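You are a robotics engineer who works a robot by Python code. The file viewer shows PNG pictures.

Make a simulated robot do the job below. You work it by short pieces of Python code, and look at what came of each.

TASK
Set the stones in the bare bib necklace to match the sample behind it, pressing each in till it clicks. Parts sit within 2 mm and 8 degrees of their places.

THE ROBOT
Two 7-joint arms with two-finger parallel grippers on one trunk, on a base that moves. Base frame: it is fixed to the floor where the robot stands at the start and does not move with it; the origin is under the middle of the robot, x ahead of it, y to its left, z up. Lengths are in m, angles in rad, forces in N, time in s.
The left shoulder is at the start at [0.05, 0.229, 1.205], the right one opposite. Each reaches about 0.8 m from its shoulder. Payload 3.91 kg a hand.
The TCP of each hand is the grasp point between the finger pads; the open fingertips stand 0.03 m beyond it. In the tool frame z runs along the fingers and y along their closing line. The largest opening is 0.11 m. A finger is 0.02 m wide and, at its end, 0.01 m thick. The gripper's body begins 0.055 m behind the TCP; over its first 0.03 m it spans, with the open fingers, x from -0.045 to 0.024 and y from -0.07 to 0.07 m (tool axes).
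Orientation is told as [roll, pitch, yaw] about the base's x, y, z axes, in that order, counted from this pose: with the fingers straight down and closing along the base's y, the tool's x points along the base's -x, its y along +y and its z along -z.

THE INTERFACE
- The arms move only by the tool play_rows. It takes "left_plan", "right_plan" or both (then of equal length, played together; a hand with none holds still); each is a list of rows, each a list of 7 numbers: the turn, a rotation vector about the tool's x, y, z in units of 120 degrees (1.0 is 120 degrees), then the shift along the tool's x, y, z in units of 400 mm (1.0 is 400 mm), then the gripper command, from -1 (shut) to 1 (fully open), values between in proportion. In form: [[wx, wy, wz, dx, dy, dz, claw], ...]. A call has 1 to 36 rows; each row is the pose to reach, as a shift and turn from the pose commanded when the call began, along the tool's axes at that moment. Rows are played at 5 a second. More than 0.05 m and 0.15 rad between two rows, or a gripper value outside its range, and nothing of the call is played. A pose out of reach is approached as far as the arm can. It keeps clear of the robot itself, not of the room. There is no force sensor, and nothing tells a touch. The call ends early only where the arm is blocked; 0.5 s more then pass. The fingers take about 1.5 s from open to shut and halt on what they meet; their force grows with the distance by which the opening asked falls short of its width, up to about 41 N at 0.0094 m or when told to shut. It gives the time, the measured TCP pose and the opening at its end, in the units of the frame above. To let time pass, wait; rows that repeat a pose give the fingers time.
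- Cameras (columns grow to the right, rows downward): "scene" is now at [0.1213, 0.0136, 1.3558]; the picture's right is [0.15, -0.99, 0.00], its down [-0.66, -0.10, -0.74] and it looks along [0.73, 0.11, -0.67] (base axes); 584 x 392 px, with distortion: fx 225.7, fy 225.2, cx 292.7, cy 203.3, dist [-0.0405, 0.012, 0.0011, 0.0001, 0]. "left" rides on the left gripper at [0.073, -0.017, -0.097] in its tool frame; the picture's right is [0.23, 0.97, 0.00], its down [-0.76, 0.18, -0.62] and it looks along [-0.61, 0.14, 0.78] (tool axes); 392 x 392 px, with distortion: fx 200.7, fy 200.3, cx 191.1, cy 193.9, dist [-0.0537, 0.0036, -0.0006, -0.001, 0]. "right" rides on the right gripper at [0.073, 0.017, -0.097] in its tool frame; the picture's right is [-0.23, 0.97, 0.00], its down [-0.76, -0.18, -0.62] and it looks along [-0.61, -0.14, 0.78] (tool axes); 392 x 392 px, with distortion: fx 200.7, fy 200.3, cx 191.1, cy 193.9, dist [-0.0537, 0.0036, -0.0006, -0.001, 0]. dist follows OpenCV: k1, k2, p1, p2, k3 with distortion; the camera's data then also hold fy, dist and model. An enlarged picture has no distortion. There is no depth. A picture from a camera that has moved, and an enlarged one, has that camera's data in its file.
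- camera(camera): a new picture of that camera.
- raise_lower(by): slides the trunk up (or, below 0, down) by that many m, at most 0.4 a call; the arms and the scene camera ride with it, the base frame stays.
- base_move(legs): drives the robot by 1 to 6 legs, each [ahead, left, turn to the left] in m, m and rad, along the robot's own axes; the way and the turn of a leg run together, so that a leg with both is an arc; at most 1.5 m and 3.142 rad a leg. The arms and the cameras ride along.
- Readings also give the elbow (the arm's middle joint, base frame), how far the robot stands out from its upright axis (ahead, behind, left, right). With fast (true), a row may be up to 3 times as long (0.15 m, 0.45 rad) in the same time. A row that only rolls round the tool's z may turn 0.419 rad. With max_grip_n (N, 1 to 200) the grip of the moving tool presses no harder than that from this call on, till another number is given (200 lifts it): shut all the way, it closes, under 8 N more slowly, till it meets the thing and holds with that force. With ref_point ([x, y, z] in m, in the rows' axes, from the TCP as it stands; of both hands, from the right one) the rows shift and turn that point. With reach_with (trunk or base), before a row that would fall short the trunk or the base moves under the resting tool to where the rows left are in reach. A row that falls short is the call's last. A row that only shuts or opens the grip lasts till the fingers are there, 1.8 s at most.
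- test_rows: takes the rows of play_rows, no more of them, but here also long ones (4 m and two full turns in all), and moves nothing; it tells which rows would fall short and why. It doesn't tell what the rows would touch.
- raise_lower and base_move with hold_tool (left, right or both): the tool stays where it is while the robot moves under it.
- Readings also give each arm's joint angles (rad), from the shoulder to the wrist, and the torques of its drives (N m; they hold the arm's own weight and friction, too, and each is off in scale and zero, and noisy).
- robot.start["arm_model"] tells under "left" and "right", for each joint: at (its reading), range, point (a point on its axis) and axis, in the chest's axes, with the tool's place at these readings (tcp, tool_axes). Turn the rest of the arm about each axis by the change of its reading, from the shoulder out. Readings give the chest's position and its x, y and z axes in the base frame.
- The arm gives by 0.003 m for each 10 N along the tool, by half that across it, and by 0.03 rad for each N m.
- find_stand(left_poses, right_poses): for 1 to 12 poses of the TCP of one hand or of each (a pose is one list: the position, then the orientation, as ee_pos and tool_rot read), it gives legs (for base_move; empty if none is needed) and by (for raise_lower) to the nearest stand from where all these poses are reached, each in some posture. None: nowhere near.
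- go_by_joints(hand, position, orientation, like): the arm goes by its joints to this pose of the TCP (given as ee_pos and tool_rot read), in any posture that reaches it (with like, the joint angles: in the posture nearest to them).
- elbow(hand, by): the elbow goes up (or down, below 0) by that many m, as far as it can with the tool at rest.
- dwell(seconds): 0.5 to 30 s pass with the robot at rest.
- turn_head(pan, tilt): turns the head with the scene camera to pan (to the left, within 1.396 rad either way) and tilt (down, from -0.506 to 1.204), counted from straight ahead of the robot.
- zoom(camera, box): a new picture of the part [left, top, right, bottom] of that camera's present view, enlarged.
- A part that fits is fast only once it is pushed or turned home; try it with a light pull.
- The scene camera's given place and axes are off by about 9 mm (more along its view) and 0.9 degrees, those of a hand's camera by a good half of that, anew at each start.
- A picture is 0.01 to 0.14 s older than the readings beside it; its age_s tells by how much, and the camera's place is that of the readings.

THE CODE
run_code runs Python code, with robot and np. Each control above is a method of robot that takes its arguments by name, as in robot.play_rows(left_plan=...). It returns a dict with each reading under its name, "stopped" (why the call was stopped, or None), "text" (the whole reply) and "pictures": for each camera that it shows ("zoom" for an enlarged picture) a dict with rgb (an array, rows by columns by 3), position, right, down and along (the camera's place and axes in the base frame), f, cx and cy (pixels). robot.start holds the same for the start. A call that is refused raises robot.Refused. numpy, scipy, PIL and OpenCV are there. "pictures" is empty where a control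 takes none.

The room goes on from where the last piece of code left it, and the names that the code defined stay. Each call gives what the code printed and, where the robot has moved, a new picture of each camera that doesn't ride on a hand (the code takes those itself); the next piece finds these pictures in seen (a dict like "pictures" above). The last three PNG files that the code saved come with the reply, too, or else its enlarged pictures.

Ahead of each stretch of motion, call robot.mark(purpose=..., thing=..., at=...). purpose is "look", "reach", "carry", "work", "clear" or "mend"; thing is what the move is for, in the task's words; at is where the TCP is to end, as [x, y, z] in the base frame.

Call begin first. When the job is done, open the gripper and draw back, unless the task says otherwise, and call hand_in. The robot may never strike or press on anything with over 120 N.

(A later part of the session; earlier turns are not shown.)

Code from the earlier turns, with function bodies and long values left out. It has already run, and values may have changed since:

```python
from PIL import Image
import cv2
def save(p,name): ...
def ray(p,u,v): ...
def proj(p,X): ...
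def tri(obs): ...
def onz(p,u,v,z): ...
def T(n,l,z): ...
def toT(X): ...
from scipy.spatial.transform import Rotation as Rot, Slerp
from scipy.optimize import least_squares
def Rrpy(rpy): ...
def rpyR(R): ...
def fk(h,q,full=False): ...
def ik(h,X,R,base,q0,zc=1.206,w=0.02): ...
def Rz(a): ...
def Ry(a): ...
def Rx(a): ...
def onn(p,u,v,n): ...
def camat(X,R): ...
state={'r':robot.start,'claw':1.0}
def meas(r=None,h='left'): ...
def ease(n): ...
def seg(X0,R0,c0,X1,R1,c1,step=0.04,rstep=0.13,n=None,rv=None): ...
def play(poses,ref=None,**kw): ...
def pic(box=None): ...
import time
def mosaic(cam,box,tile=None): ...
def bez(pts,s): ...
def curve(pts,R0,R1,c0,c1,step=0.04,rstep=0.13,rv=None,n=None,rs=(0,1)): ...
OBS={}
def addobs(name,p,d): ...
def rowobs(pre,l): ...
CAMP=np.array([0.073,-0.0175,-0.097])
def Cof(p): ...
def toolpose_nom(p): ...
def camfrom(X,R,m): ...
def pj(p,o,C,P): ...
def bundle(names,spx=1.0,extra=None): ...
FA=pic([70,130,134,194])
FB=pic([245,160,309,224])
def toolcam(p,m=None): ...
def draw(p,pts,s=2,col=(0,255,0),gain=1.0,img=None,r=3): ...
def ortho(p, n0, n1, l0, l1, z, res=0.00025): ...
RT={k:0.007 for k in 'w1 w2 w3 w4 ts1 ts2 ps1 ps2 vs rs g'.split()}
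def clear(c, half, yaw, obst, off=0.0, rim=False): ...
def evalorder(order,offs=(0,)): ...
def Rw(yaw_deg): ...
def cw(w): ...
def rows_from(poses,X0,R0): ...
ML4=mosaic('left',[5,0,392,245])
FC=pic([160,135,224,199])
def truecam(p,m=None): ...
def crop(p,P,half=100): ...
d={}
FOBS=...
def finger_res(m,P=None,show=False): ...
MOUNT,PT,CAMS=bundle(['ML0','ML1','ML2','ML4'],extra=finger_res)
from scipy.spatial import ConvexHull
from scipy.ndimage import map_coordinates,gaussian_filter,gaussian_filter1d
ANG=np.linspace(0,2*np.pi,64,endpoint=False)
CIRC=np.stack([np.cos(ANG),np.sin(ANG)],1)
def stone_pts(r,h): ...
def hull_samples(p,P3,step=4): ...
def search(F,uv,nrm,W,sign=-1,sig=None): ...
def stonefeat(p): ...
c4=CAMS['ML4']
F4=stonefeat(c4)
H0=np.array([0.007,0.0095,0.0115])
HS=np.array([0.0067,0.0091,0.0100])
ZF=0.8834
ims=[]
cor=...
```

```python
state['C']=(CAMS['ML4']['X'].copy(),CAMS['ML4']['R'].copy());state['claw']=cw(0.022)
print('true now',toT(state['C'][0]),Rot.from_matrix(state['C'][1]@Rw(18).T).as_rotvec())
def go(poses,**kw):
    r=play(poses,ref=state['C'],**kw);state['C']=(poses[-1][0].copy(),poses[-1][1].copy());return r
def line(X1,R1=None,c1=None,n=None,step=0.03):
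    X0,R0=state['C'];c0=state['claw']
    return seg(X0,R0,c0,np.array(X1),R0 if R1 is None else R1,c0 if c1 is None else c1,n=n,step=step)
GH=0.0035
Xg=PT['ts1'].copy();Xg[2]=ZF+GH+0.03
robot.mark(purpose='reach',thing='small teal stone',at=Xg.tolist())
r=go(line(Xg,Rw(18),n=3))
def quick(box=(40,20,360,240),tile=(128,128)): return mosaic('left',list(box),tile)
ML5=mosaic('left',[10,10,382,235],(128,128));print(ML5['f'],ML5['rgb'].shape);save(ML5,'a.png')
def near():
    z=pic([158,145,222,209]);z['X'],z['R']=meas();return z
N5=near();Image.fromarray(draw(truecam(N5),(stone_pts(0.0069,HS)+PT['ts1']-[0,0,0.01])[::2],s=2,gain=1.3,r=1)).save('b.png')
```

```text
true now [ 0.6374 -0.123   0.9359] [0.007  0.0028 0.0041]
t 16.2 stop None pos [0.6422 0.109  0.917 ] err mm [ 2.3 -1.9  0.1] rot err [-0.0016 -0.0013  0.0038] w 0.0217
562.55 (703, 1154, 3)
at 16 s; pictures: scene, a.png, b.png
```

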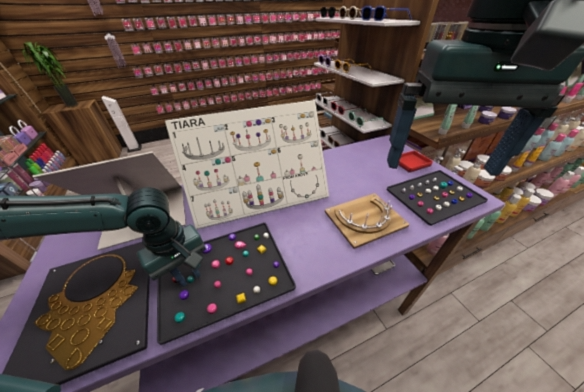

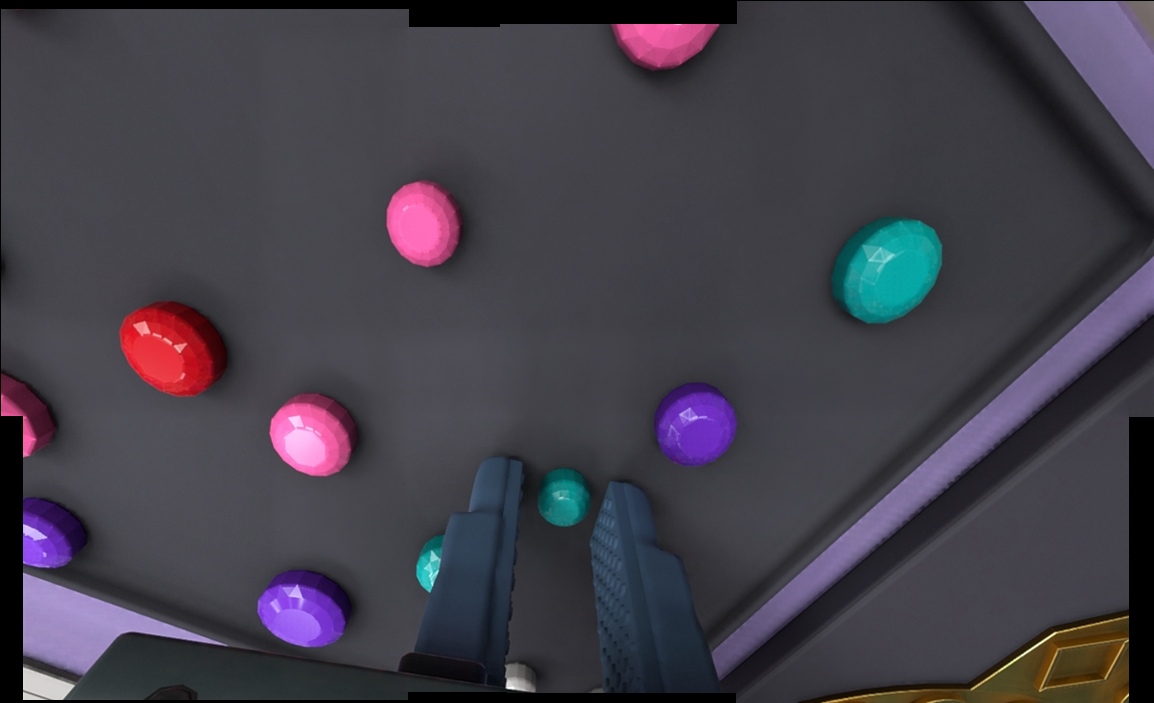

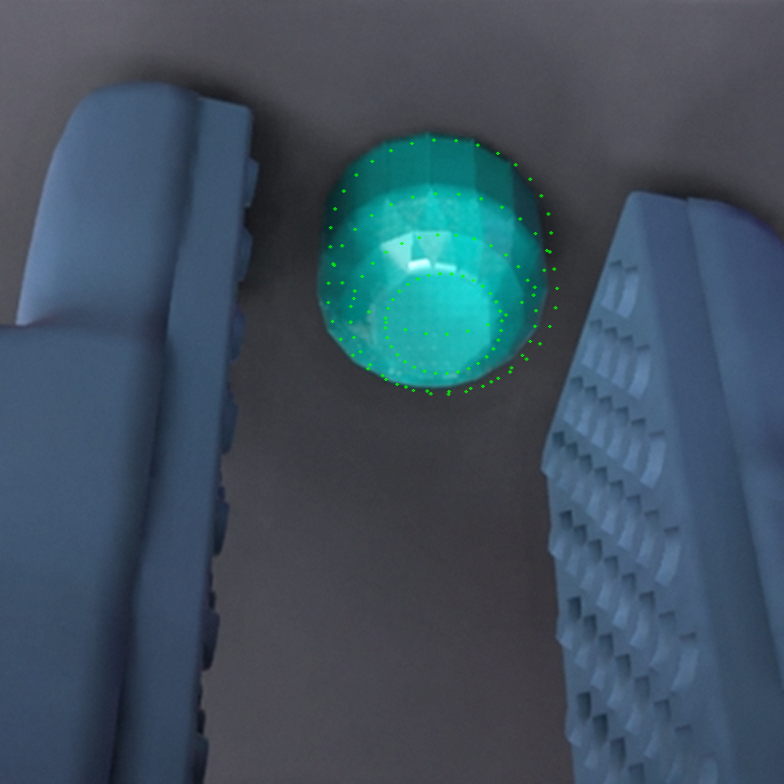

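```python
def occluded(X,R,P,w,mar=0.0012,extra=()):
    o=CAMP+MOUNT[:3];D=(P-X)@R-o;occ=np.zeros(len(P),bool)
    boxes=[((-0.05,-0.09,-0.09),(0.0245,0.09,-0.053))]
    for s in(-1,1):
        for (xx,y1,z0,z1) in((0.01,0.0105,0.004,0.03),(0.0125,0.0165,-0.06,0.008)):
            ys=sorted((s*(w/2),s*(w/2+y1)));boxes.append(((-xx,ys[0],z0),(xx,ys[1],z1)))
    for lo,hi in list(boxes)+list(extra):
        with np.errstate(divide='ignore',invalid='ignore'):
            t0=(np.array(lo)-mar-o)/D;t1=(np.array(hi)+mar-o)/D
        tn=np.minimum(t0,t1).max(1);tf=np.maximum(t0,t1).min(1);occ|=(tn<tf)&(tn<1.0)&(tf>0)
    return occ
def withpose(p,X,R,m=None):
    o,C=camfrom(X,R,MOUNT if m is None else m);return dict(p,position=o,right=C[:,0],down=C[:,1],along=C[:,2],X=X,R=R)
REFF={k:{0.007:0.00691,0.0095:0.00938,0.013:0.01283}[RT[k]] for k in RT if RT[k] in(0.007,0.0095,0.013)}
POS={k:np.r_[PT[k][:2],ZF] for k in REFF}      # foot centres of the round stones
def valid(p):
    if 'valid' not in p: p['valid']=cv2.erode((p['rgb'].max(2)>3).astype(np.uint8),np.ones((9,9),np.uint8),borderValue=0)>0
    return p['valid']
def inval(p,uv):
    V=valid(p);u=np.round(uv).astype(int);ok=(u[:,0]>=0)&(u[:,1]>=0)&(u[:,0]<V.shape[1])&(u[:,1]<V.shape[0])
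    ok[ok]=V[u[ok,1],u[ok,0]];return ok
def stone_edges(c,F,P3,Wmm,w):
    z=(P3-c['position'])@c['along']
    if z.min()<0.03: return None
    sc=c['f']/np.linalg.norm(P3.mean(0)-c['position'])/1000
    i0,i1,t,nr=hull_samples(c,P3,step=max(2.5,sc*0.8));S=P3[i0]*(1-t[:,None])+P3[i1]*t[:,None];uv=proj(c,S)
    ok=inval(c,uv)&~occluded(c['X'],c['R'],S,w,mar=0.0006+Wmm/2000)
    if ok.sum()<6: return None
    S,uv,nr=S[ok],uv[ok],nr[ok];off,g=search(F,uv,nr,max(3,Wmm*sc));ok=g>5
    if ok.sum()<6: return None
    return S[ok],(uv+nr*off[:,None])[ok],nr[ok]
VIEWS={}
def addview(name,p,w,pose=None):
    nom=toolpose_nom(p);valid(p);VIEWS[name]=dict(p=p,w=w,nom=nom,pose=pose or nom,F=stonefeat(p),stones=dict.fromkeys(POS))
for n_,w_ in (('ML1',.11),('ML2',.11),('ML0',.11),('ML4',.022)): addview(n_,OBS[n_]['p'],w_,(CAMS[n_]['X'],CAMS[n_]['R']))
addview('ML5',ML5,0.022)
def tray_ba(names,Ws=(1.5,0.8,0.6)):
    global MOUNT,ZF
    keys=list(POS)
    for W in Ws:
        E=[]
        for i,n in enumerate(names):
            V=VIEWS[n];c=withpose(V['p'],*V['pose'])
            for j,k in enumerate(keys):
                if k not in V['stones']: continue
                e=stone_edges(c,V['F'],stone_pts(REFF[k],HS)+POS[k],W,V['w'])
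                if e: E.append((i,j,e[0]-POS[k],e[1],e[2],min(1,np.sqrt(20/len(e[0])))))
        nn=len(names)
        def f(x,det=False):
            m=x[:6];zf=x[6];d=x[7:7+6*nn].reshape(nn,6);Pxy=x[7+6*nn:].reshape(-1,2)
            res=[m[:3]/0.004,m[3:]/0.008,(d[:,:3]/0.0007).ravel(),(d[:,3:]/0.0018).ravel(),finger_res(m),(Pxy-[POS[k][:2] for k in keys]).ravel()/0.01];cams=[]
            for i,n in enumerate(names):
                X,R=VIEWS[n]['nom'];cams.append(camfrom(X+d[i,:3],Rot.from_rotvec(d[i,3:]).as_matrix()@R,m))
            ee=[((pj(VIEWS[names[i]]['p'],*cams[i],S+np.r_[Pxy[j],zf])-tg)*nr).sum(1)*wt/0.8 for i,j,S,tg,nr,wt in E]
            return ee if det else np.concatenate(res+ee)
        d0=[np.r_[VIEWS[n]['pose'][0]-VIEWS[n]['nom'][0],Rot.from_matrix(VIEWS[n]['pose'][1]@VIEWS[n]['nom'][1].T).as_rotvec()] for n in names]
        s=least_squares(f,np.r_[MOUNT,ZF,np.ravel(d0),np.ravel([POS[k][:2] for k in keys])],x_scale=1e-3,loss='soft_l1',f_scale=1.5,max_nfev=15)
        x=s.x;MOUNT=x[:6].copy();ZF=x[6]
        for j,k in enumerate(keys): POS[k]=np.r_[x[7+6*nn+2*j:9+6*nn+2*j],ZF]
        for i,n in enumerate(names):
            d=x[7+6*i:13+6*i];X,R=VIEWS[n]['nom'];VIEWS[n]['pose']=(X+d[:3],Rot.from_rotvec(d[3:]).as_matrix()@R)
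    ee=f(x,True);sd=np.sqrt(np.diag(np.linalg.inv(s.jac.T@s.jac)))
    print('mount',MOUNT*1000,'+-',sd[:6]*1000,'floor',ZF)
    for i,n in enumerate(names):
        e=np.concatenate([a/E_[5]*.8 for a,E_ in zip(ee,E) if E_[0]==i]);print(n,len(e),'med px',np.median(np.abs(e)).round(2),(x[7+6*i:13+6*i]*1000).round(1))
t0=time.time();tray_ba(['ML0','ML1','ML2','ML4','ML5']);print(time.time()-t0)
X,R=VIEWS['ML5']['pose'];print('true',X,'true-cmd',(X-state['C'][0])*1000,Rot.from_matrix(R@state['C'][1].T).as_rotvec())
print('stone foot in tool frame',R.T@(POS['ts1']-X))
finger_res(MOUNT,show=True);
```

```text
mount [ 2.1878 -1.1892 -2.7512 -4.9036  8.4063 -4.6821] +- [0.2317 0.1912 0.2923 0.963  1.0571 1.2921] floor 0.8835038434150695
ML0 404 med px 0.3 [-0.1 -0.1 -0.3  1.1  1.9 -0.7]
ML1 1042 med px 0.28 [-0.1  0.2  0.8  1.8 -0.2  0.1]
ML2 1074 med px 0.3 [ 0.7  0.3 -0.3  0.3  0.5 -0.4]
ML4 997 med px 0.38 [ 0.  -0.4 -0.4  0.3 -0.3  0.6]
ML5 697 med px 0.25 [-0.5 -0.   0.4  2.4 -0.3  0.1]
16.743567943572998
true [0.6418 0.1104 0.9182] true-cmd [ 1.9096 -0.4858  1.3283] [0.0008 0.     0.0033]
stone foot in tool frame [0.0013 0.0012 0.0347]
half width 0.0098579419050796 pad offset 0.0005654715690356198 [-0.3 -0.5 -0.1  2.4 -0.2  0.2 -0.8  1.2 -0.   0.5  0.2 -1.5  1.9 -4.9]
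at 16 s; pictures: none, as the robot has not moved
```

```python
def fit_tray(p,w,keys,prior=None,Ws=(3,1.2,0.6),show=True):
    nom=toolpose_nom(p);F=stonefeat(p);d=np.zeros(6)
    pose=lambda d:(nom[0]+d[:3],Rot.from_rotvec(d[3:]).as_matrix()@nom[1])
    for W in Ws:
        c=withpose(p,*pose(d));E=[e for e in (stone_edges(c,F,stone_pts(REFF[k],HS)+POS[k],W,w) for k in keys) if e]
        S,tg,nr=[np.concatenate([e[i] for e in E]) for i in range(3)];wt=np.concatenate([np.full(len(e[0]),min(1,np.sqrt(20/len(e[0])))) for e in E])
        s=least_squares(lambda d:np.r_[d[:3]/0.0007,d[3:]/0.0018,((pj(p,*camfrom(*pose(d),MOUNT),S)-tg)*nr).sum(1)*wt/0.8],d,x_scale=1e-3,loss='soft_l1',f_scale=1.5);d=s.x
    X,R=pose(d);J=s.jac;sd=np.sqrt(np.diag(np.linalg.inv(J.T@J)))
    if show: print('tray fit: stones',len(E),'med px',np.median(np.abs(s.fun[6:]/wt*.8)).round(2),'d',(d*1000).round(1),'sd',(sd[:3]*1000).round(2),'| true-cmd',((X-state['C'][0])*1000).round(2),(Rot.from_matrix(R@state['C'][1].T).as_rotvec()*1000).round(1))
    return X,R
TRACK=[]
def track(tag,X,R): TRACK.append(dict(tag=tag,C=state['C'],X=X,R=R,q=state['r']['left_joint angles'],tau=state['r']['left_joint torques'],m=meas()))
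track('g1',X,R)
Xc,Rc=state['C']
r=go(line(Xc+R@np.array([0.0005,0.001,0.0012]),n=1))
M=mosaic('left',[10,10,382,235],(128,128));X,R=fit_tray(M,0.022,list(POS));track('g2',X,R)
print('stone foot in tool frame',R.T@(POS['ts1']-X)*1000)
```

```text
t 16.6 stop None pos [0.6407 0.1101 0.9179] err mm [ 1.8 -1.2  2.2] rot err [-0.0036 -0.0003  0.0038] w 0.0217
tray fit: stones 10 med px 0.25 d [ 0.2 -0.6 -1.4  1.2  0.7  0.2] sd [0.03 0.04 0.06] | true-cmd [ 2.05 -0.56  1.44] [-2.5  0.1  3.9]
stone foot in tool frame [ 0.8077  0.4388 33.6372]
at 17 s; pictures: scene, 161_zoom.png, 162_zoom.png, 163_zoom.png
```

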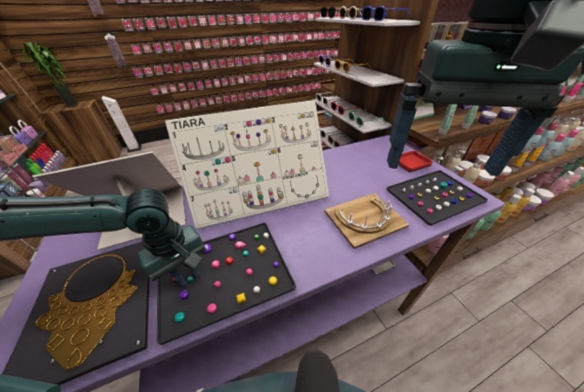

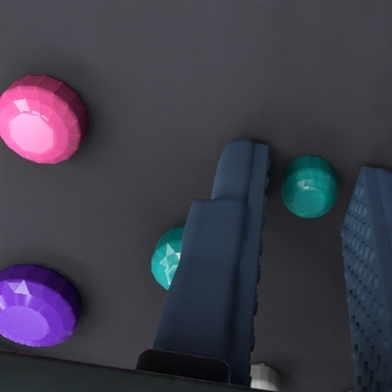

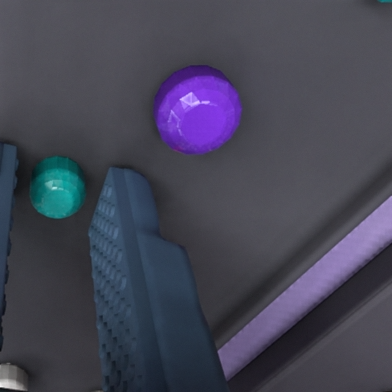

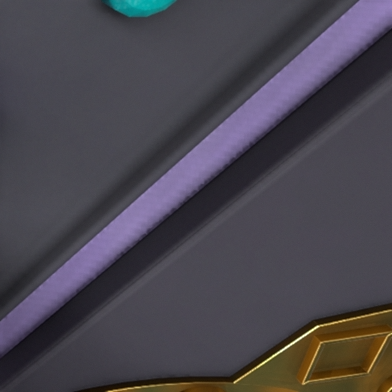

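```python
robot.mark(purpose='reach',thing='small teal stone',at=state['C'][0].tolist())
r=go([(*state['C'],-1)])
M=mosaic('left',[10,10,382,235],(128,128));X,R=fit_tray(M,r['left_grip_width'],[k for k in POS if k!='ts1']);track('closed',X,R)
Nn=near()
def fit_held(p,w,model,x0,fixz=True,Ws=(1.5,0.7,0.4),show=True):
    """foot centre of the held stone in the tool frame"""
    c=withpose(p,np.zeros(3),np.eye(3));F=stonefeat(p);x=np.array(x0,float);Pm=model*[1,1,-1]
    for W in Ws:
        sc=c['f']/0.15/1000
        P3=Pm+x;i0,i1,t,nr=hull_samples(c,P3,step=2);S=P3[i0]*(1-t[:,None])+P3[i1]*t[:,None];uv=proj(c,S)
        ok=inval(c,uv)&~occluded(np.zeros(3),np.eye(3),S,w+0.001,mar=0.0008)
        S,uv,nr=S[ok]-x,uv[ok],nr[ok];off,g=search(F,uv,nr,W*sc);tg=uv+nr*off[:,None];wt=(g>4)*1.
        s=least_squares(lambda x:np.r_[((proj(c,S+x)-tg)*nr).sum(1)*wt*.4,(x[2]-x0[2])/(1e-5 if fixz else 0.002)],x,x_scale=1e-3,loss='soft_l1',f_scale=.4);x=s.x
    if show: print('held',(x*1000).round(2),'n',int(wt.sum()),'med px',np.median(np.abs(s.fun[:-1]/.4)).round(2))
    return x,c,S+x
zt_=(X[2]-ZF)
HX,c,S=fit_held(Nn,r['left_grip_width'],stone_pts(REFF['ts1'],HS),[0.0008,0,zt_])
im=draw(c,(stone_pts(REFF['ts1'],HS)*[1,1,-1]+HX)[::2],s=3,gain=1.4,r=1,col=(255,255,0));Image.fromarray(draw(c,S[::3],s=3,img=im,r=1,col=(255,0,0))).save('a.png')
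```

```text
t 17.4 stop None pos [0.6413 0.1108 0.9193] err mm [ 2.4 -0.5  3.6] rot err [-0.0036 -0.0003  0.0038] w 0.0125
tray fit: stones 10 med px 0.24 d [-0.1 -0.5 -1.5  0.8  0.9 -0. ] sd [0.04 0.04 0.06] | true-cmd [ 0.92 -0.48  1.42] [-3.   0.1  3.9]
held [ 0.09 -0.01 33.62] n 90 med px 0.39
at 17 s; pictures: scene, a.png
```

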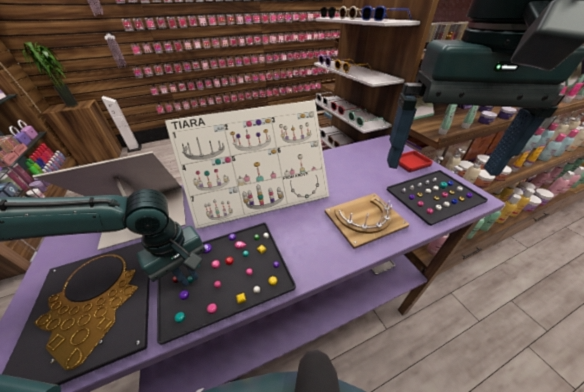

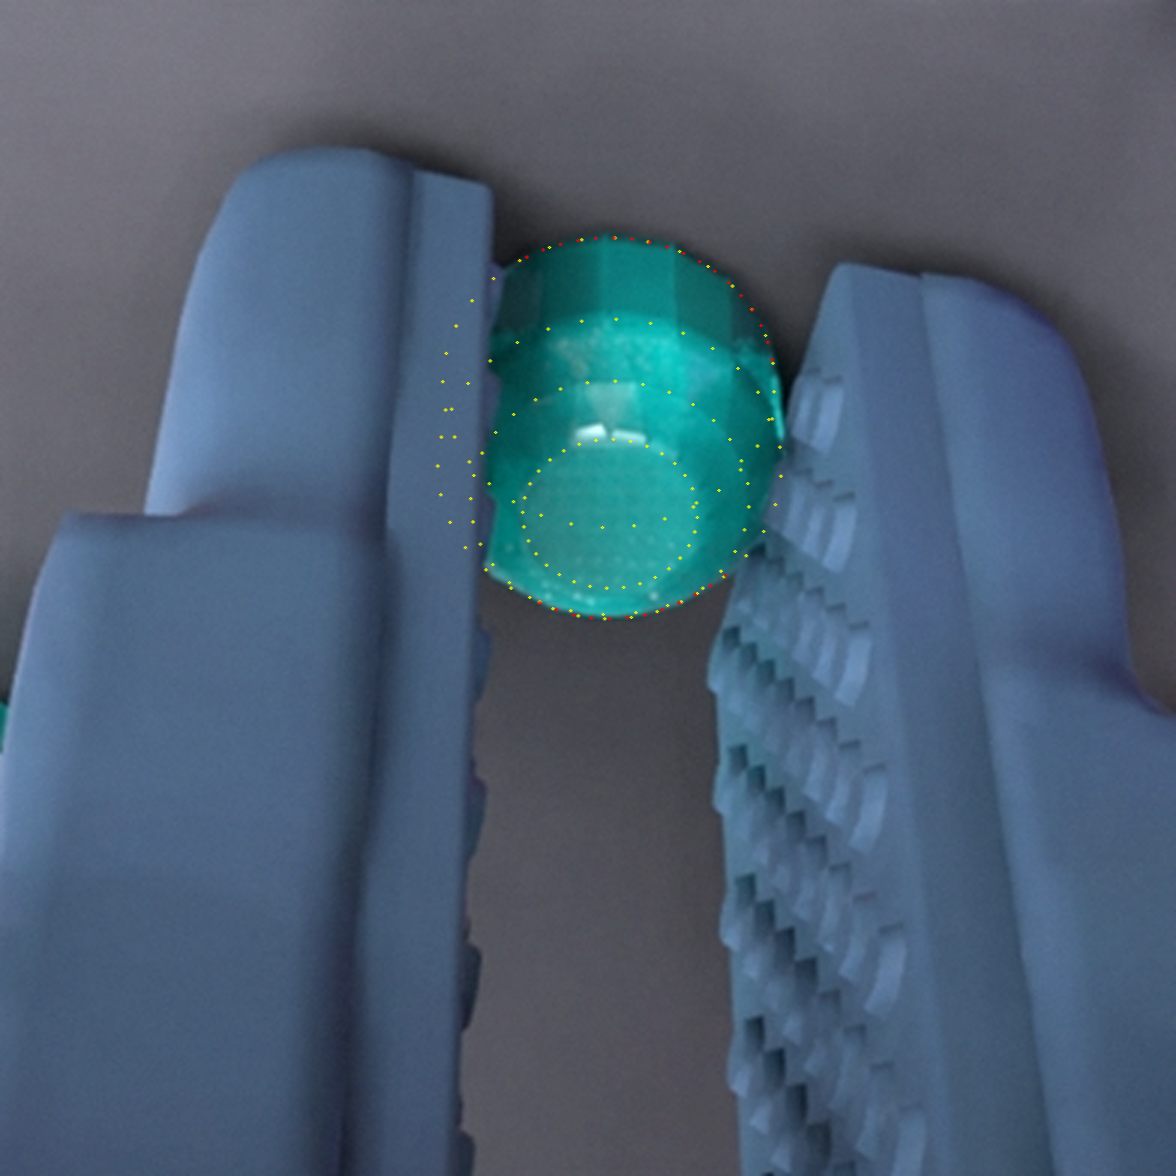

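```python
from math import comb
def arc(X1,R1,c1=None,h0=0.035,h1=0.03,zt=0.965,nmin=7,cs=(0.2,0.7),start=None):
    X0,R0=state['C'] if start is None else start[:2];c0=state['claw'] if start is None else start[2];c1=c0 if c1 is None else c1
    rv=Rot.from_matrix(R1@R0.T).as_rotvec();D=np.linalg.norm((X1-X0)[:2])
    n=int(max(nmin,np.ceil(D*1.875/0.046),np.ceil(np.linalg.norm(rv)*1.875/0.146)))
    zs=[X0[2],X0[2]+h0,zt,zt,X1[2]+h1,X1[2]];out=[]
    for s in np.arange(1,n+1)/n:
        B=np.array([comb(5,i)*s**i*(1-s)**(5-i) for i in range(6)]);u=B[3:].sum()
        X=X0+(X1-X0)*u;X[2]=B@zs
        out.append((X,Rot.from_rotvec(rv*u).as_matrix()@R0,c0+(c1-c0)*np.clip((s-cs[0])/(cs[1]-cs[0]),0,1)))
    return out
del POS['ts1']
ZB=0.8988
off=X-state['C'][0]
R1=Rw(18);tgt=np.r_[PT['A0'][:2],ZB+0.0035]-R1@HX
robot.mark(purpose='carry',thing='small teal stone',at=tgt.tolist())
r=go(arc(tgt-off*np.array([0.5,1,0.7]),R1))
MA=mosaic('left',[10,10,382,235],(128,128));save(MA,'a.png')
Nn=near();save(Nn,'b.png')
```

```text
t 20.2 stop None pos [0.6063 0.399  0.9374] err mm [2.3 1.5 2.5] rot err [-0.0003 -0.0028  0.0038] w 0.0125
at 20 s; pictures: scene, a.png, b.png
```

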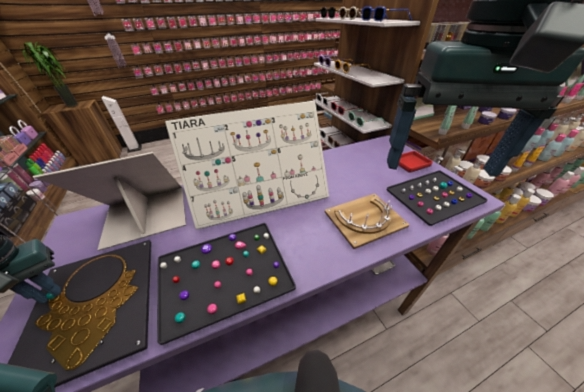

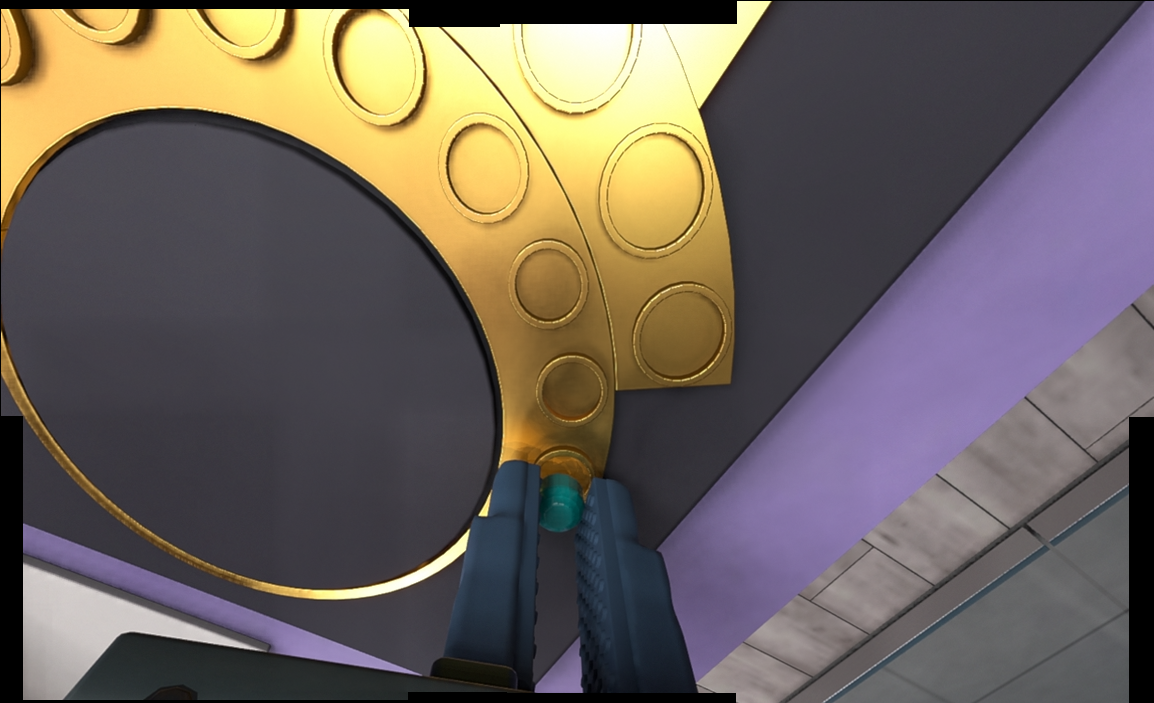

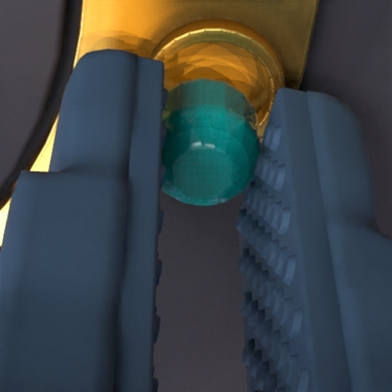

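```python
ML6=mosaic('left',[100,0,290,200]);c6=truecam(ML6)
Image.fromarray(ortho(c6,0.61,0.72,0.07,0.185,ZB,0.0001)).save('a.png')
```

```text
at 20 s; pictures: a.png
```

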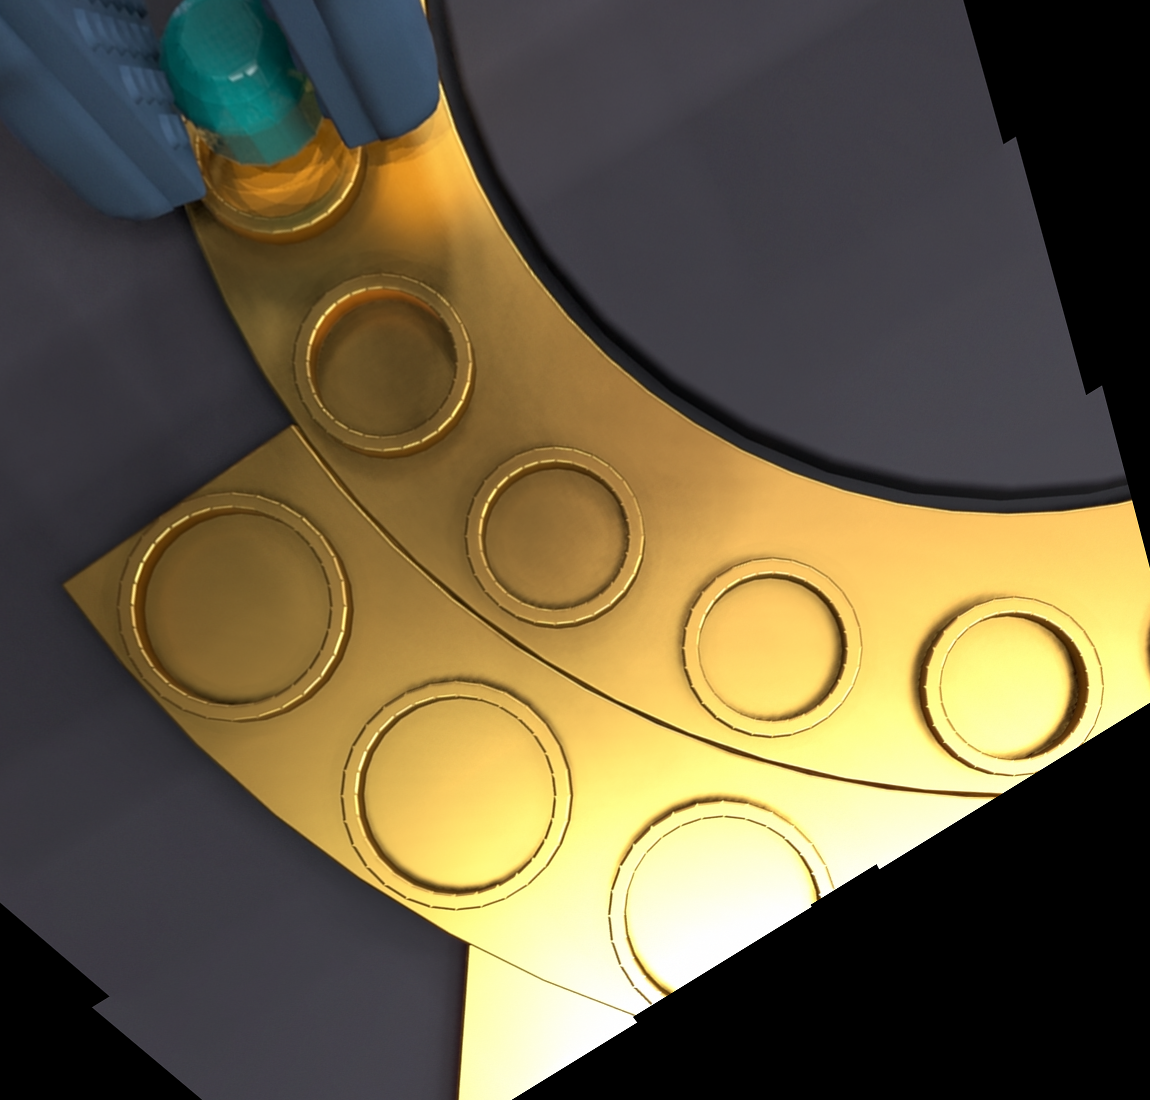

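```python
RING={k:np.r_[PT[k][:2],ZB] for k in PT if k[0] in 'AB'}
RR={k:({'A':0.007,'B':0.0095}[k[0]] if k!='BIG' else 0.013) for k in RING}
DR=[0.00045,0.0018]
def patch(c,P0,half,res=0.0001):
    g=np.arange(-half,half+res/2,res);G=P0+g[None,:,None]*np.array([1.,0,0])+g[:,None,None]*np.array([0,1.,0])
    uv=proj(c,G.reshape(-1,3));ok=inval(c,uv)
    uv=uv.reshape(len(g),len(g),2).astype(np.float32)
    return cv2.remap(c['rgb'],uv[...,0],uv[...,1],cv2.INTER_CUBIC),ok.reshape(len(g),len(g)),G
def hess(im,s=1.3):
    I=im.astype(np.float32).mean(2);return [gaussian_filter(I,s,order=o) for o in((0,2),(1,1),(2,0))]
def find_ring(c,k,w,W=0.002,held=None,prof=False,minfrac=0.55,blockers=()):
    P0=RING[k];half=RR[k]+0.0025+W;res=1e-4
    if ((P0-c['position'])@c['along'])<0.04 or not inval(c,proj(c,P0))[0]: return None
    im,ok,G=patch(c,P0,half);H=hess(im);m=im.shape[0]//2
    th=np.linspace(0,2*np.pi,120,endpoint=False);cs,sn=np.cos(th),np.sin(th)
    ex=[] if held is None else [(held[0]+[-held[1],-held[1],-0.01],held[0]+[held[1],held[1],0])]
    n=int(round(W/res));gy,gx=np.mgrid[-n:n+1,-n:n+1];S=np.zeros(gx.shape);cnt=0
    for dr in DR:
        r_=RR[k]+dr;P=P0+np.c_[cs*r_,sn*r_,0*cs]
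        vis=~occluded(c['X'],c['R'],P,w,mar=0.0005+W/2,extra=ex)&inval(c,proj(c,P))&inval(c,proj(c,P0+(P-P0)*1.15))
        for i in np.where(vis)[0]:
            co=[m+sn[i]*r_/res+gy,m+cs[i]*r_/res+gx]
            e=sum(a*map_coordinates(h,co,order=1) for a,h in zip((cs[i]**2,2*cs[i]*sn[i],sn[i]**2),H))
            S+=np.sqrt(np.abs(e)+0.3);cnt+=1
    if cnt<minfrac*240: return None
    S=gaussian_filter(S/cnt,0.7,mode='nearest');iy,ix=np.unravel_index(S.argmax(),S.shape)
    if min(iy,ix)==0 or max(iy,ix)==2*n: return None
    q=lambda a,b,c_:.5*(a-c_)/(a-2*b+c_)
    dx=ix-n+q(*S[iy,ix-1:ix+2]);dy=iy-n+q(*S[iy-1:iy+2,ix])
    if prof:
        rs=np.arange(-0.0003,0.0026,0.0001)
        print(k,np.array([np.sqrt(np.abs(sum(a*map_coordinates(h,[m+dy+sn*(RR[k]+d)/res,m+dx+cs*(RR[k]+d)/res],order=1) for a,h in zip((cs**2,2*cs*sn,sn**2),H)))).mean() for d in rs]).round(1))
    return P0+np.array([dx*res,dy*res,0]),S.max()/np.median(S),cnt/240
print(np.arange(-0.3,2.6,0.1).round(1))
for k in RING:
    f_=find_ring(c6,k,0.0125,prof=True,held=(HX,0.007))
    if f_: print('   ',k,((f_[0]-RING[k])*1000).round(2),round(f_[1],2),round(f_[2],2))
```

```text
[-0.3 -0.2 -0.1  0.   0.1  0.2  0.3  0.4  0.5  0.6  0.7  0.8  0.9  1.   1.1  1.2  1.3  1.4  1.5  1.6  1.7  1.8  1.9  2.   2.1  2.2  2.3  2.4  2.5]
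A1 [0.6 0.6 0.8 1.3 1.8 1.7 2.1 2.7 2.4 1.7 2.1 1.8 1.  0.7 0.5 0.5 0.7 1.4 2.  1.7 2.1 2.7 2.2 1.8 2.  1.5 1.  0.8 0.8]
    A1 [-0.39  0.49  0.  ] 1.92 1.0
A2 [1.4 1.3 1.3 1.8 2.4 2.6 2.8 3.1 2.9 2.1 2.3 2.  1.2 0.7 0.5 0.6 0.8 1.3 1.9 1.8 2.5 3.  2.5 2.3 2.5 1.9 1.3 1.  1. ]
    A2 [-0.37  0.32  0.  ] 1.87 1.0
A3 [1.3 1.8 2.  2.3 2.6 2.7 2.8 3.4 2.9 2.1 2.2 1.7 1.  0.7 0.5 0.5 0.6 1.  1.7 2.  2.4 3.2 2.7 2.8 2.8 1.9 1.5 1.5 1. ]
    A3 [-0.11  0.11  0.  ] 1.92 1.0
A4 [1.  1.  1.4 2.1 2.9 3.1 2.2 3.3 3.5 2.7 2.1 1.3 0.9 0.6 0.5 0.6 0.9 1.3 1.9 2.4 3.2 3.5 2.5 2.8 2.9 2.4 1.8 1.5 1.3]
    A4 [-0.43 -0.07  0.  ] 1.95 0.89
B0 [0.8 0.7 1.1 1.8 2.4 1.8 2.4 3.3 2.9 1.5 2.3 1.9 1.1 0.6 0.5 0.4 0.6 1.3 1.9 1.6 2.1 2.9 2.4 1.8 2.2 2.  1.5 1.2 1.2]
    B0 [-0.54  0.26  0.  ] 1.86 1.0
B1 [1.7 1.9 1.9 2.5 3.3 3.1 2.9 4.  3.6 2.1 2.7 2.3 1.3 0.6 0.3 0.4 0.8 1.4 2.1 2.1 2.7 3.8 3.3 2.7 3.5 2.8 1.8 1.4 1.1]
    B1 [-0.52  0.11  0.  ] 1.93 1.0
B2 [0.7 0.8 1.1 1.6 2.  2.2 1.8 2.6 2.2 1.6 1.7 1.2 0.7 0.3 0.2 0.3 0.6 1.  1.6 1.6 1.9 2.2 2.  2.  2.  1.6 1.1 0.7 0.6]
    B2 [-0.59 -0.15  0.  ] 1.99 0.61
at 20 s; pictures: none, as the robot has not moved
```

```python
DR=[0.00043,0.00182]
RV={}
for n_ in ('ML0','ML1','ML2','ML4'):
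    V=VIEWS[n_];c=withpose(V['p'],*V['pose']);o={}
    for k in RING:
        f_=find_ring(c,k,V['w'],W=0.0015)
        if f_: o[k]=proj(c,f_[0])[0]
    RV[n_]=dict(p=V['p'],pose=V['pose'],o=o,sp=(0.0001,0.0003),spx=0.5 if n_!='ML4' else 0.8);print(n_,len(o))
o={}
for k in RING:
    f_=find_ring(c6,k,0.0125,held=(HX,0.007))
    if f_: o[k]=proj(c6,f_[0])[0]
RV['ML6']=dict(p=ML6,pose=toolpose_nom(ML6),o=o,sp=(0.0007,0.0018),spx=0.4)
def neck(g):
    cn,cl,ph,Ra,da,Rb,db,Rg,z=g;out={}
    f=lambda R_,a:T(cn-R_*np.cos(a+ph),cl-R_*np.sin(a+ph),z)
    for i in range(9): out[f'A{i}']=f(Ra,(i-4)*da)
    for i in range(7): out[f'B{i}']=f(Rb,(i-3)*db)
    out['BIG']=f(Rg,0);return out
G=np.array([0.7305,0.083,-0.006,0.079,0.311,0.106,0.279,0.139,ZB])
def neck_ba(names):
    global G,ZB
    def f(x,det=False):
        P=neck(x[:9]);res=[];E=[]
        for i,n in enumerate(names):
            V=RV[n];d=x[9+6*i:15+6*i];o,C=camfrom(V['pose'][0]+d[:3],Rot.from_rotvec(d[3:]).as_matrix()@V['pose'][1],MOUNT)
            e=pj(V['p'],o,C,np.array([P[k] for k in V['o']]))-np.array(list(V['o'].values()));E.append(e)
            res+=[d[:3]/V['sp'][0],d[3:]/V['sp'][1],e.ravel()/V['spx']]
        return E if det else np.concatenate(res)
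    s=least_squares(f,np.r_[G,np.zeros(6*len(names))],x_scale=1e-3,loss='soft_l1',f_scale=1.5)
    G=s.x[:9];ZB=G[8];RING.update(neck(G));sd=np.sqrt(np.diag(np.linalg.inv(s.jac.T@s.jac)))
    print('G',(G*1000).round(2),'+-',(sd[:9]*1000).round(2))
    out={}
    for i,(n,e) in enumerate(zip(names,f(s.x,True))):
        d=s.x[9+6*i:15+6*i];print(n,len(e),'med',np.median(np.abs(e)).round(2),'max',np.abs(e).max().round(2),(d*1000).round(2))
        out[n]=(RV[n]['pose'][0]+d[:3],Rot.from_rotvec(d[3:]).as_matrix()@RV[n]['pose'][1])
    return out
out=neck_ba(list(RV));X,R=out['ML6'];track('hoverA0',X,R)
print('true-cmd',(X-state['C'][0])*1000,Rot.from_matrix(R@state['C'][1].T).as_rotvec()*1000)
print('foot - socket',(X+R@HX-RING['A0'])*1000)
c=withpose(Nn,X,R);im=None
for dr in DR: im=draw(c,np.c_[CIRC*(0.007+dr),np.zeros(64)]+RING['A0'],s=3,img=im,r=1,col=(0,0,255),gain=1.2)
im=draw(c,X+(stone_pts(0.00691,HS)*[1,1,-1]+HX)[::2]@R.T,s=3,img=im,r=1,col=(255,255,255));Image.fromarray(im).save('a.png')
```

```text
ML0 8
ML1 13
ML2 17
ML4 4
G [729.78  83.78  -3.54  78.04 314.1  105.02 279.25 138.26 897.69] +- [0.15 0.1  0.55 0.1  0.42 0.11 0.33 0.18 0.15]
ML0 8 med 0.22 max 1.94 [ 0.12 -0.01  0.04  0.02 -0.51 -0.12]
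ML1 13 med 0.35 max 1.71 [ 0.03  0.02  0.11 -0.02 -0.26 -0.06]
ML2 17 med 0.13 max 0.52 [-0.04  0.02 -0.04 -0.02  0.05  0.2 ]
ML4 4 med 0.32 max 1.01 [-0.11 -0.03 -0.08 -0.13 -0.04  0.14]
ML6 7 med 0.22 max 1.85 [ 0.3   0.24 -1.52  4.92 -0.1  -0.44]
true-cmd [2.9723 1.5074 0.3033] [ 4.0533 -2.4046  2.5826]
foot - socket [2.7942 1.2349 3.9171]
at 20 s; pictures: a.png
```

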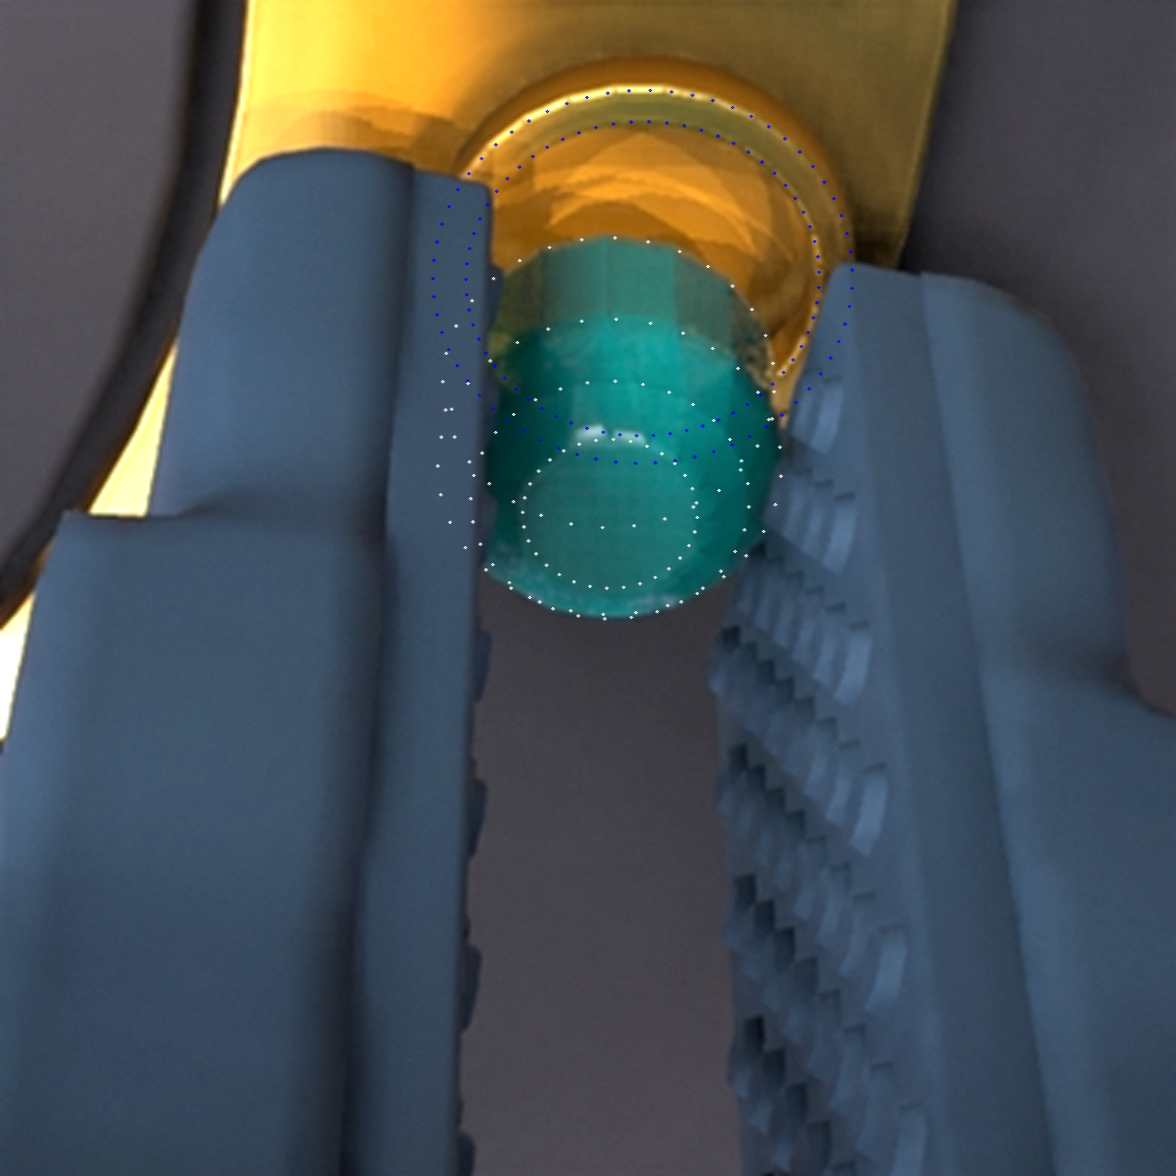

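```python
G[3:7]=[0.078,np.radians(18),0.105,np.radians(16)];RING.update(neck(G))
def fit_neck(p,w,empty,held=None,filled=(),show=True,W=0.0025,init=None):
    nom=toolpose_nom(p);pose=lambda d:(nom[0]+d[:3],Rot.from_rotvec(d[3:]).as_matrix()@nom[1]);d=np.zeros(6)
    if init is not None: d=np.r_[init[0]-nom[0],Rot.from_matrix(init[1]@nom[1].T).as_rotvec()]
    for W_ in (W,0.0006):
        c=withpose(p,*pose(d));o={};wt=[]
        for k in empty:
            f_=find_ring(c,k,w,W=W_,held=held,minfrac=0.5)
            if f_: o[k]=proj(c,f_[0])[0];wt.append(f_[2])
        P=np.array([RING[k] for k in o]);uv=np.array(list(o.values()));wt=np.array(wt)[:,None]
        s=least_squares(lambda d:np.r_[d[:3]/0.001,d[3:]/0.0025,((pj(p,*camfrom(*pose(d),MOUNT),P)-uv)*wt).ravel()/0.4],d,x_scale=1e-3,loss='soft_l1',f_scale=1.5);d=s.x
    X,R=pose(d);e=pj(p,*camfrom(X,R,MOUNT),P)-uv;sd=np.sqrt(np.diag(np.linalg.inv(s.jac.T@s.jac)))
    if show: print('neck fit',list(o),'med/max px',np.median(np.abs(e)).round(2),np.abs(e).max().round(2),'d',(d*1000).round(1),'sd',(sd[:3]*1000).round(2),'| true-cmd',((X-state['C'][0])*1000).round(2),(Rot.from_matrix(R@state['C'][1].T).as_rotvec()*1000).round(1))
    return X,R,o
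def overlay(Nn,X,R,k,model,HX,s=2):
    c=withpose(Nn,X,R);im=None
    for dr in DR: im=draw(c,np.c_[CIRC*(RR[k]+dr),np.zeros(64)]+RING[k],s=s,img=im,r=1,col=(0,0,255),gain=1.2)
    return draw(c,X+(model*[1,1,-1]+HX)[::2]@R.T,s=s,img=im,r=1,col=(255,255,255))
EMPTY=list(RING)
e=X+R@HX-RING['A0']
tgt=state['C'][0]-e+[0,0,0.001]
robot.mark(purpose='carry',thing='small teal stone',at=tgt.tolist())
r=go(line(tgt,n=2))
M=mosaic('left',[100,0,290,200],(100,100));print(M['f']);X,R,o=fit_neck(M,0.0125,EMPTY,held=(HX,0.007));track('lowA0',X,R)
print('foot - socket',(X+R@HX-RING['A0'])*1000)
Nn=near();Image.fromarray(overlay(Nn,X,R,'A0',stone_pts(0.00691,HS),HX,3)).save('a.png')
```

```text
t 20.8 stop None pos [0.6035 0.3966 0.9334] err mm [2.3 0.4 1.4] rot err [-0.0011 -0.0034  0.0038] w 0.0125
741.95
neck fit ['A1', 'A2', 'A3', 'A4', 'B0', 'B1', 'B2'] med/max px 0.22 0.57 d [ 0.8  0.6 -1.4  2.6 -0.4 -5.9] sd [0.09 0.1  0.18] | true-cmd [ 2.54  1.31 -0.7 ] [ 1.5 -2.8 -3.4]
foot - socket [-0.4188 -0.2853  0.0004]
at 21 s; pictures: scene, a.png
```

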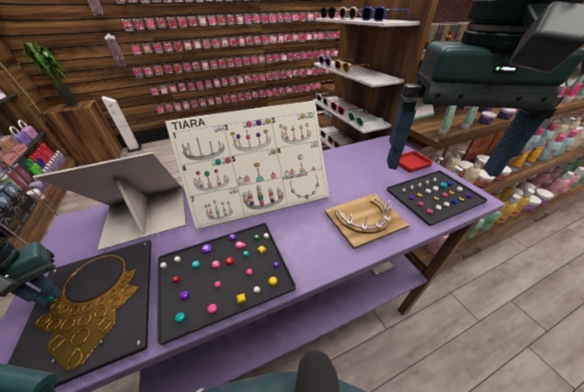

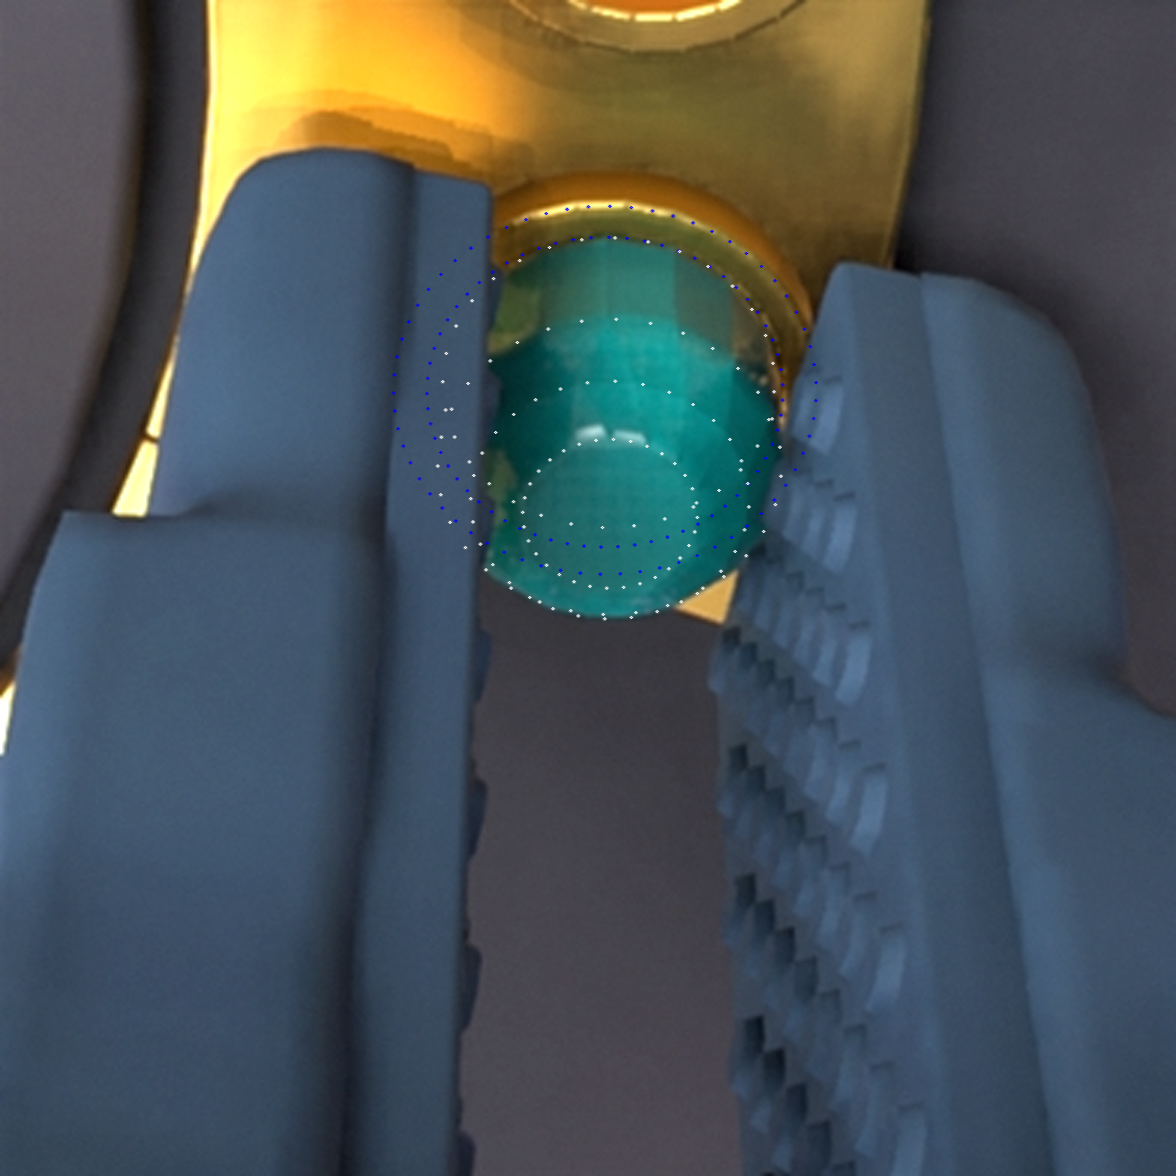

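```python
e=X+R@HX-RING['A0'];Xc,Rc=state['C'];Xa=Xc-np.r_[e[:2],0]
robot.mark(purpose='work',thing='small teal stone into its socket',at=(Xa-[0,0,0.0035]).tolist())
r=go([(Xa,Rc,-1),(Xa-[0,0,0.0015],Rc,-1),(Xa-[0,0,0.0035],Rc,-1)])
def look_neck(k,w,HX,rad,box=(100,0,290,200),tag=''):
    global M,Nn
    M=mosaic('left',list(box),(100,100));X,R,o=fit_neck(M,w,[j for j in EMPTY if j!=k],held=(HX,rad));track(tag+k,X,R)
    print('   foot - socket',((X+R@HX-RING[k])*1000).round(2),'tau',state['r']['left_joint torques'])
    Nn=near();return X,R
X,R=look_neck('A0',0.0125,HX,0.007,tag='touch')
Image.fromarray(overlay(Nn,X,R,'A0',stone_pts(0.00691,HS),HX,3)).save('a.png')
```

```text
t 21.6 stop None pos [0.6034 0.397  0.9307] err mm [1.8 0.5 2.2] rot err [-0.0019 -0.0041  0.0028] w 0.0125
neck fit ['A1', 'A2', 'A3', 'A4', 'B0', 'B1', 'B2'] med/max px 0.15 0.67 d [ 1.4 -0.2 -0.9  2.5 -0.5 -7.9] sd [0.09 0.1  0.18] | true-cmd [2.52 1.21 1.13] [ 1.4 -3.6 -5.8]
   foot - socket [ 0.01 -0.1  -1.67] tau [0.29, -3.27, 4.61, 0.21, 0.17, 0.31, -0.07]
at 22 s; pictures: scene, a.png
```

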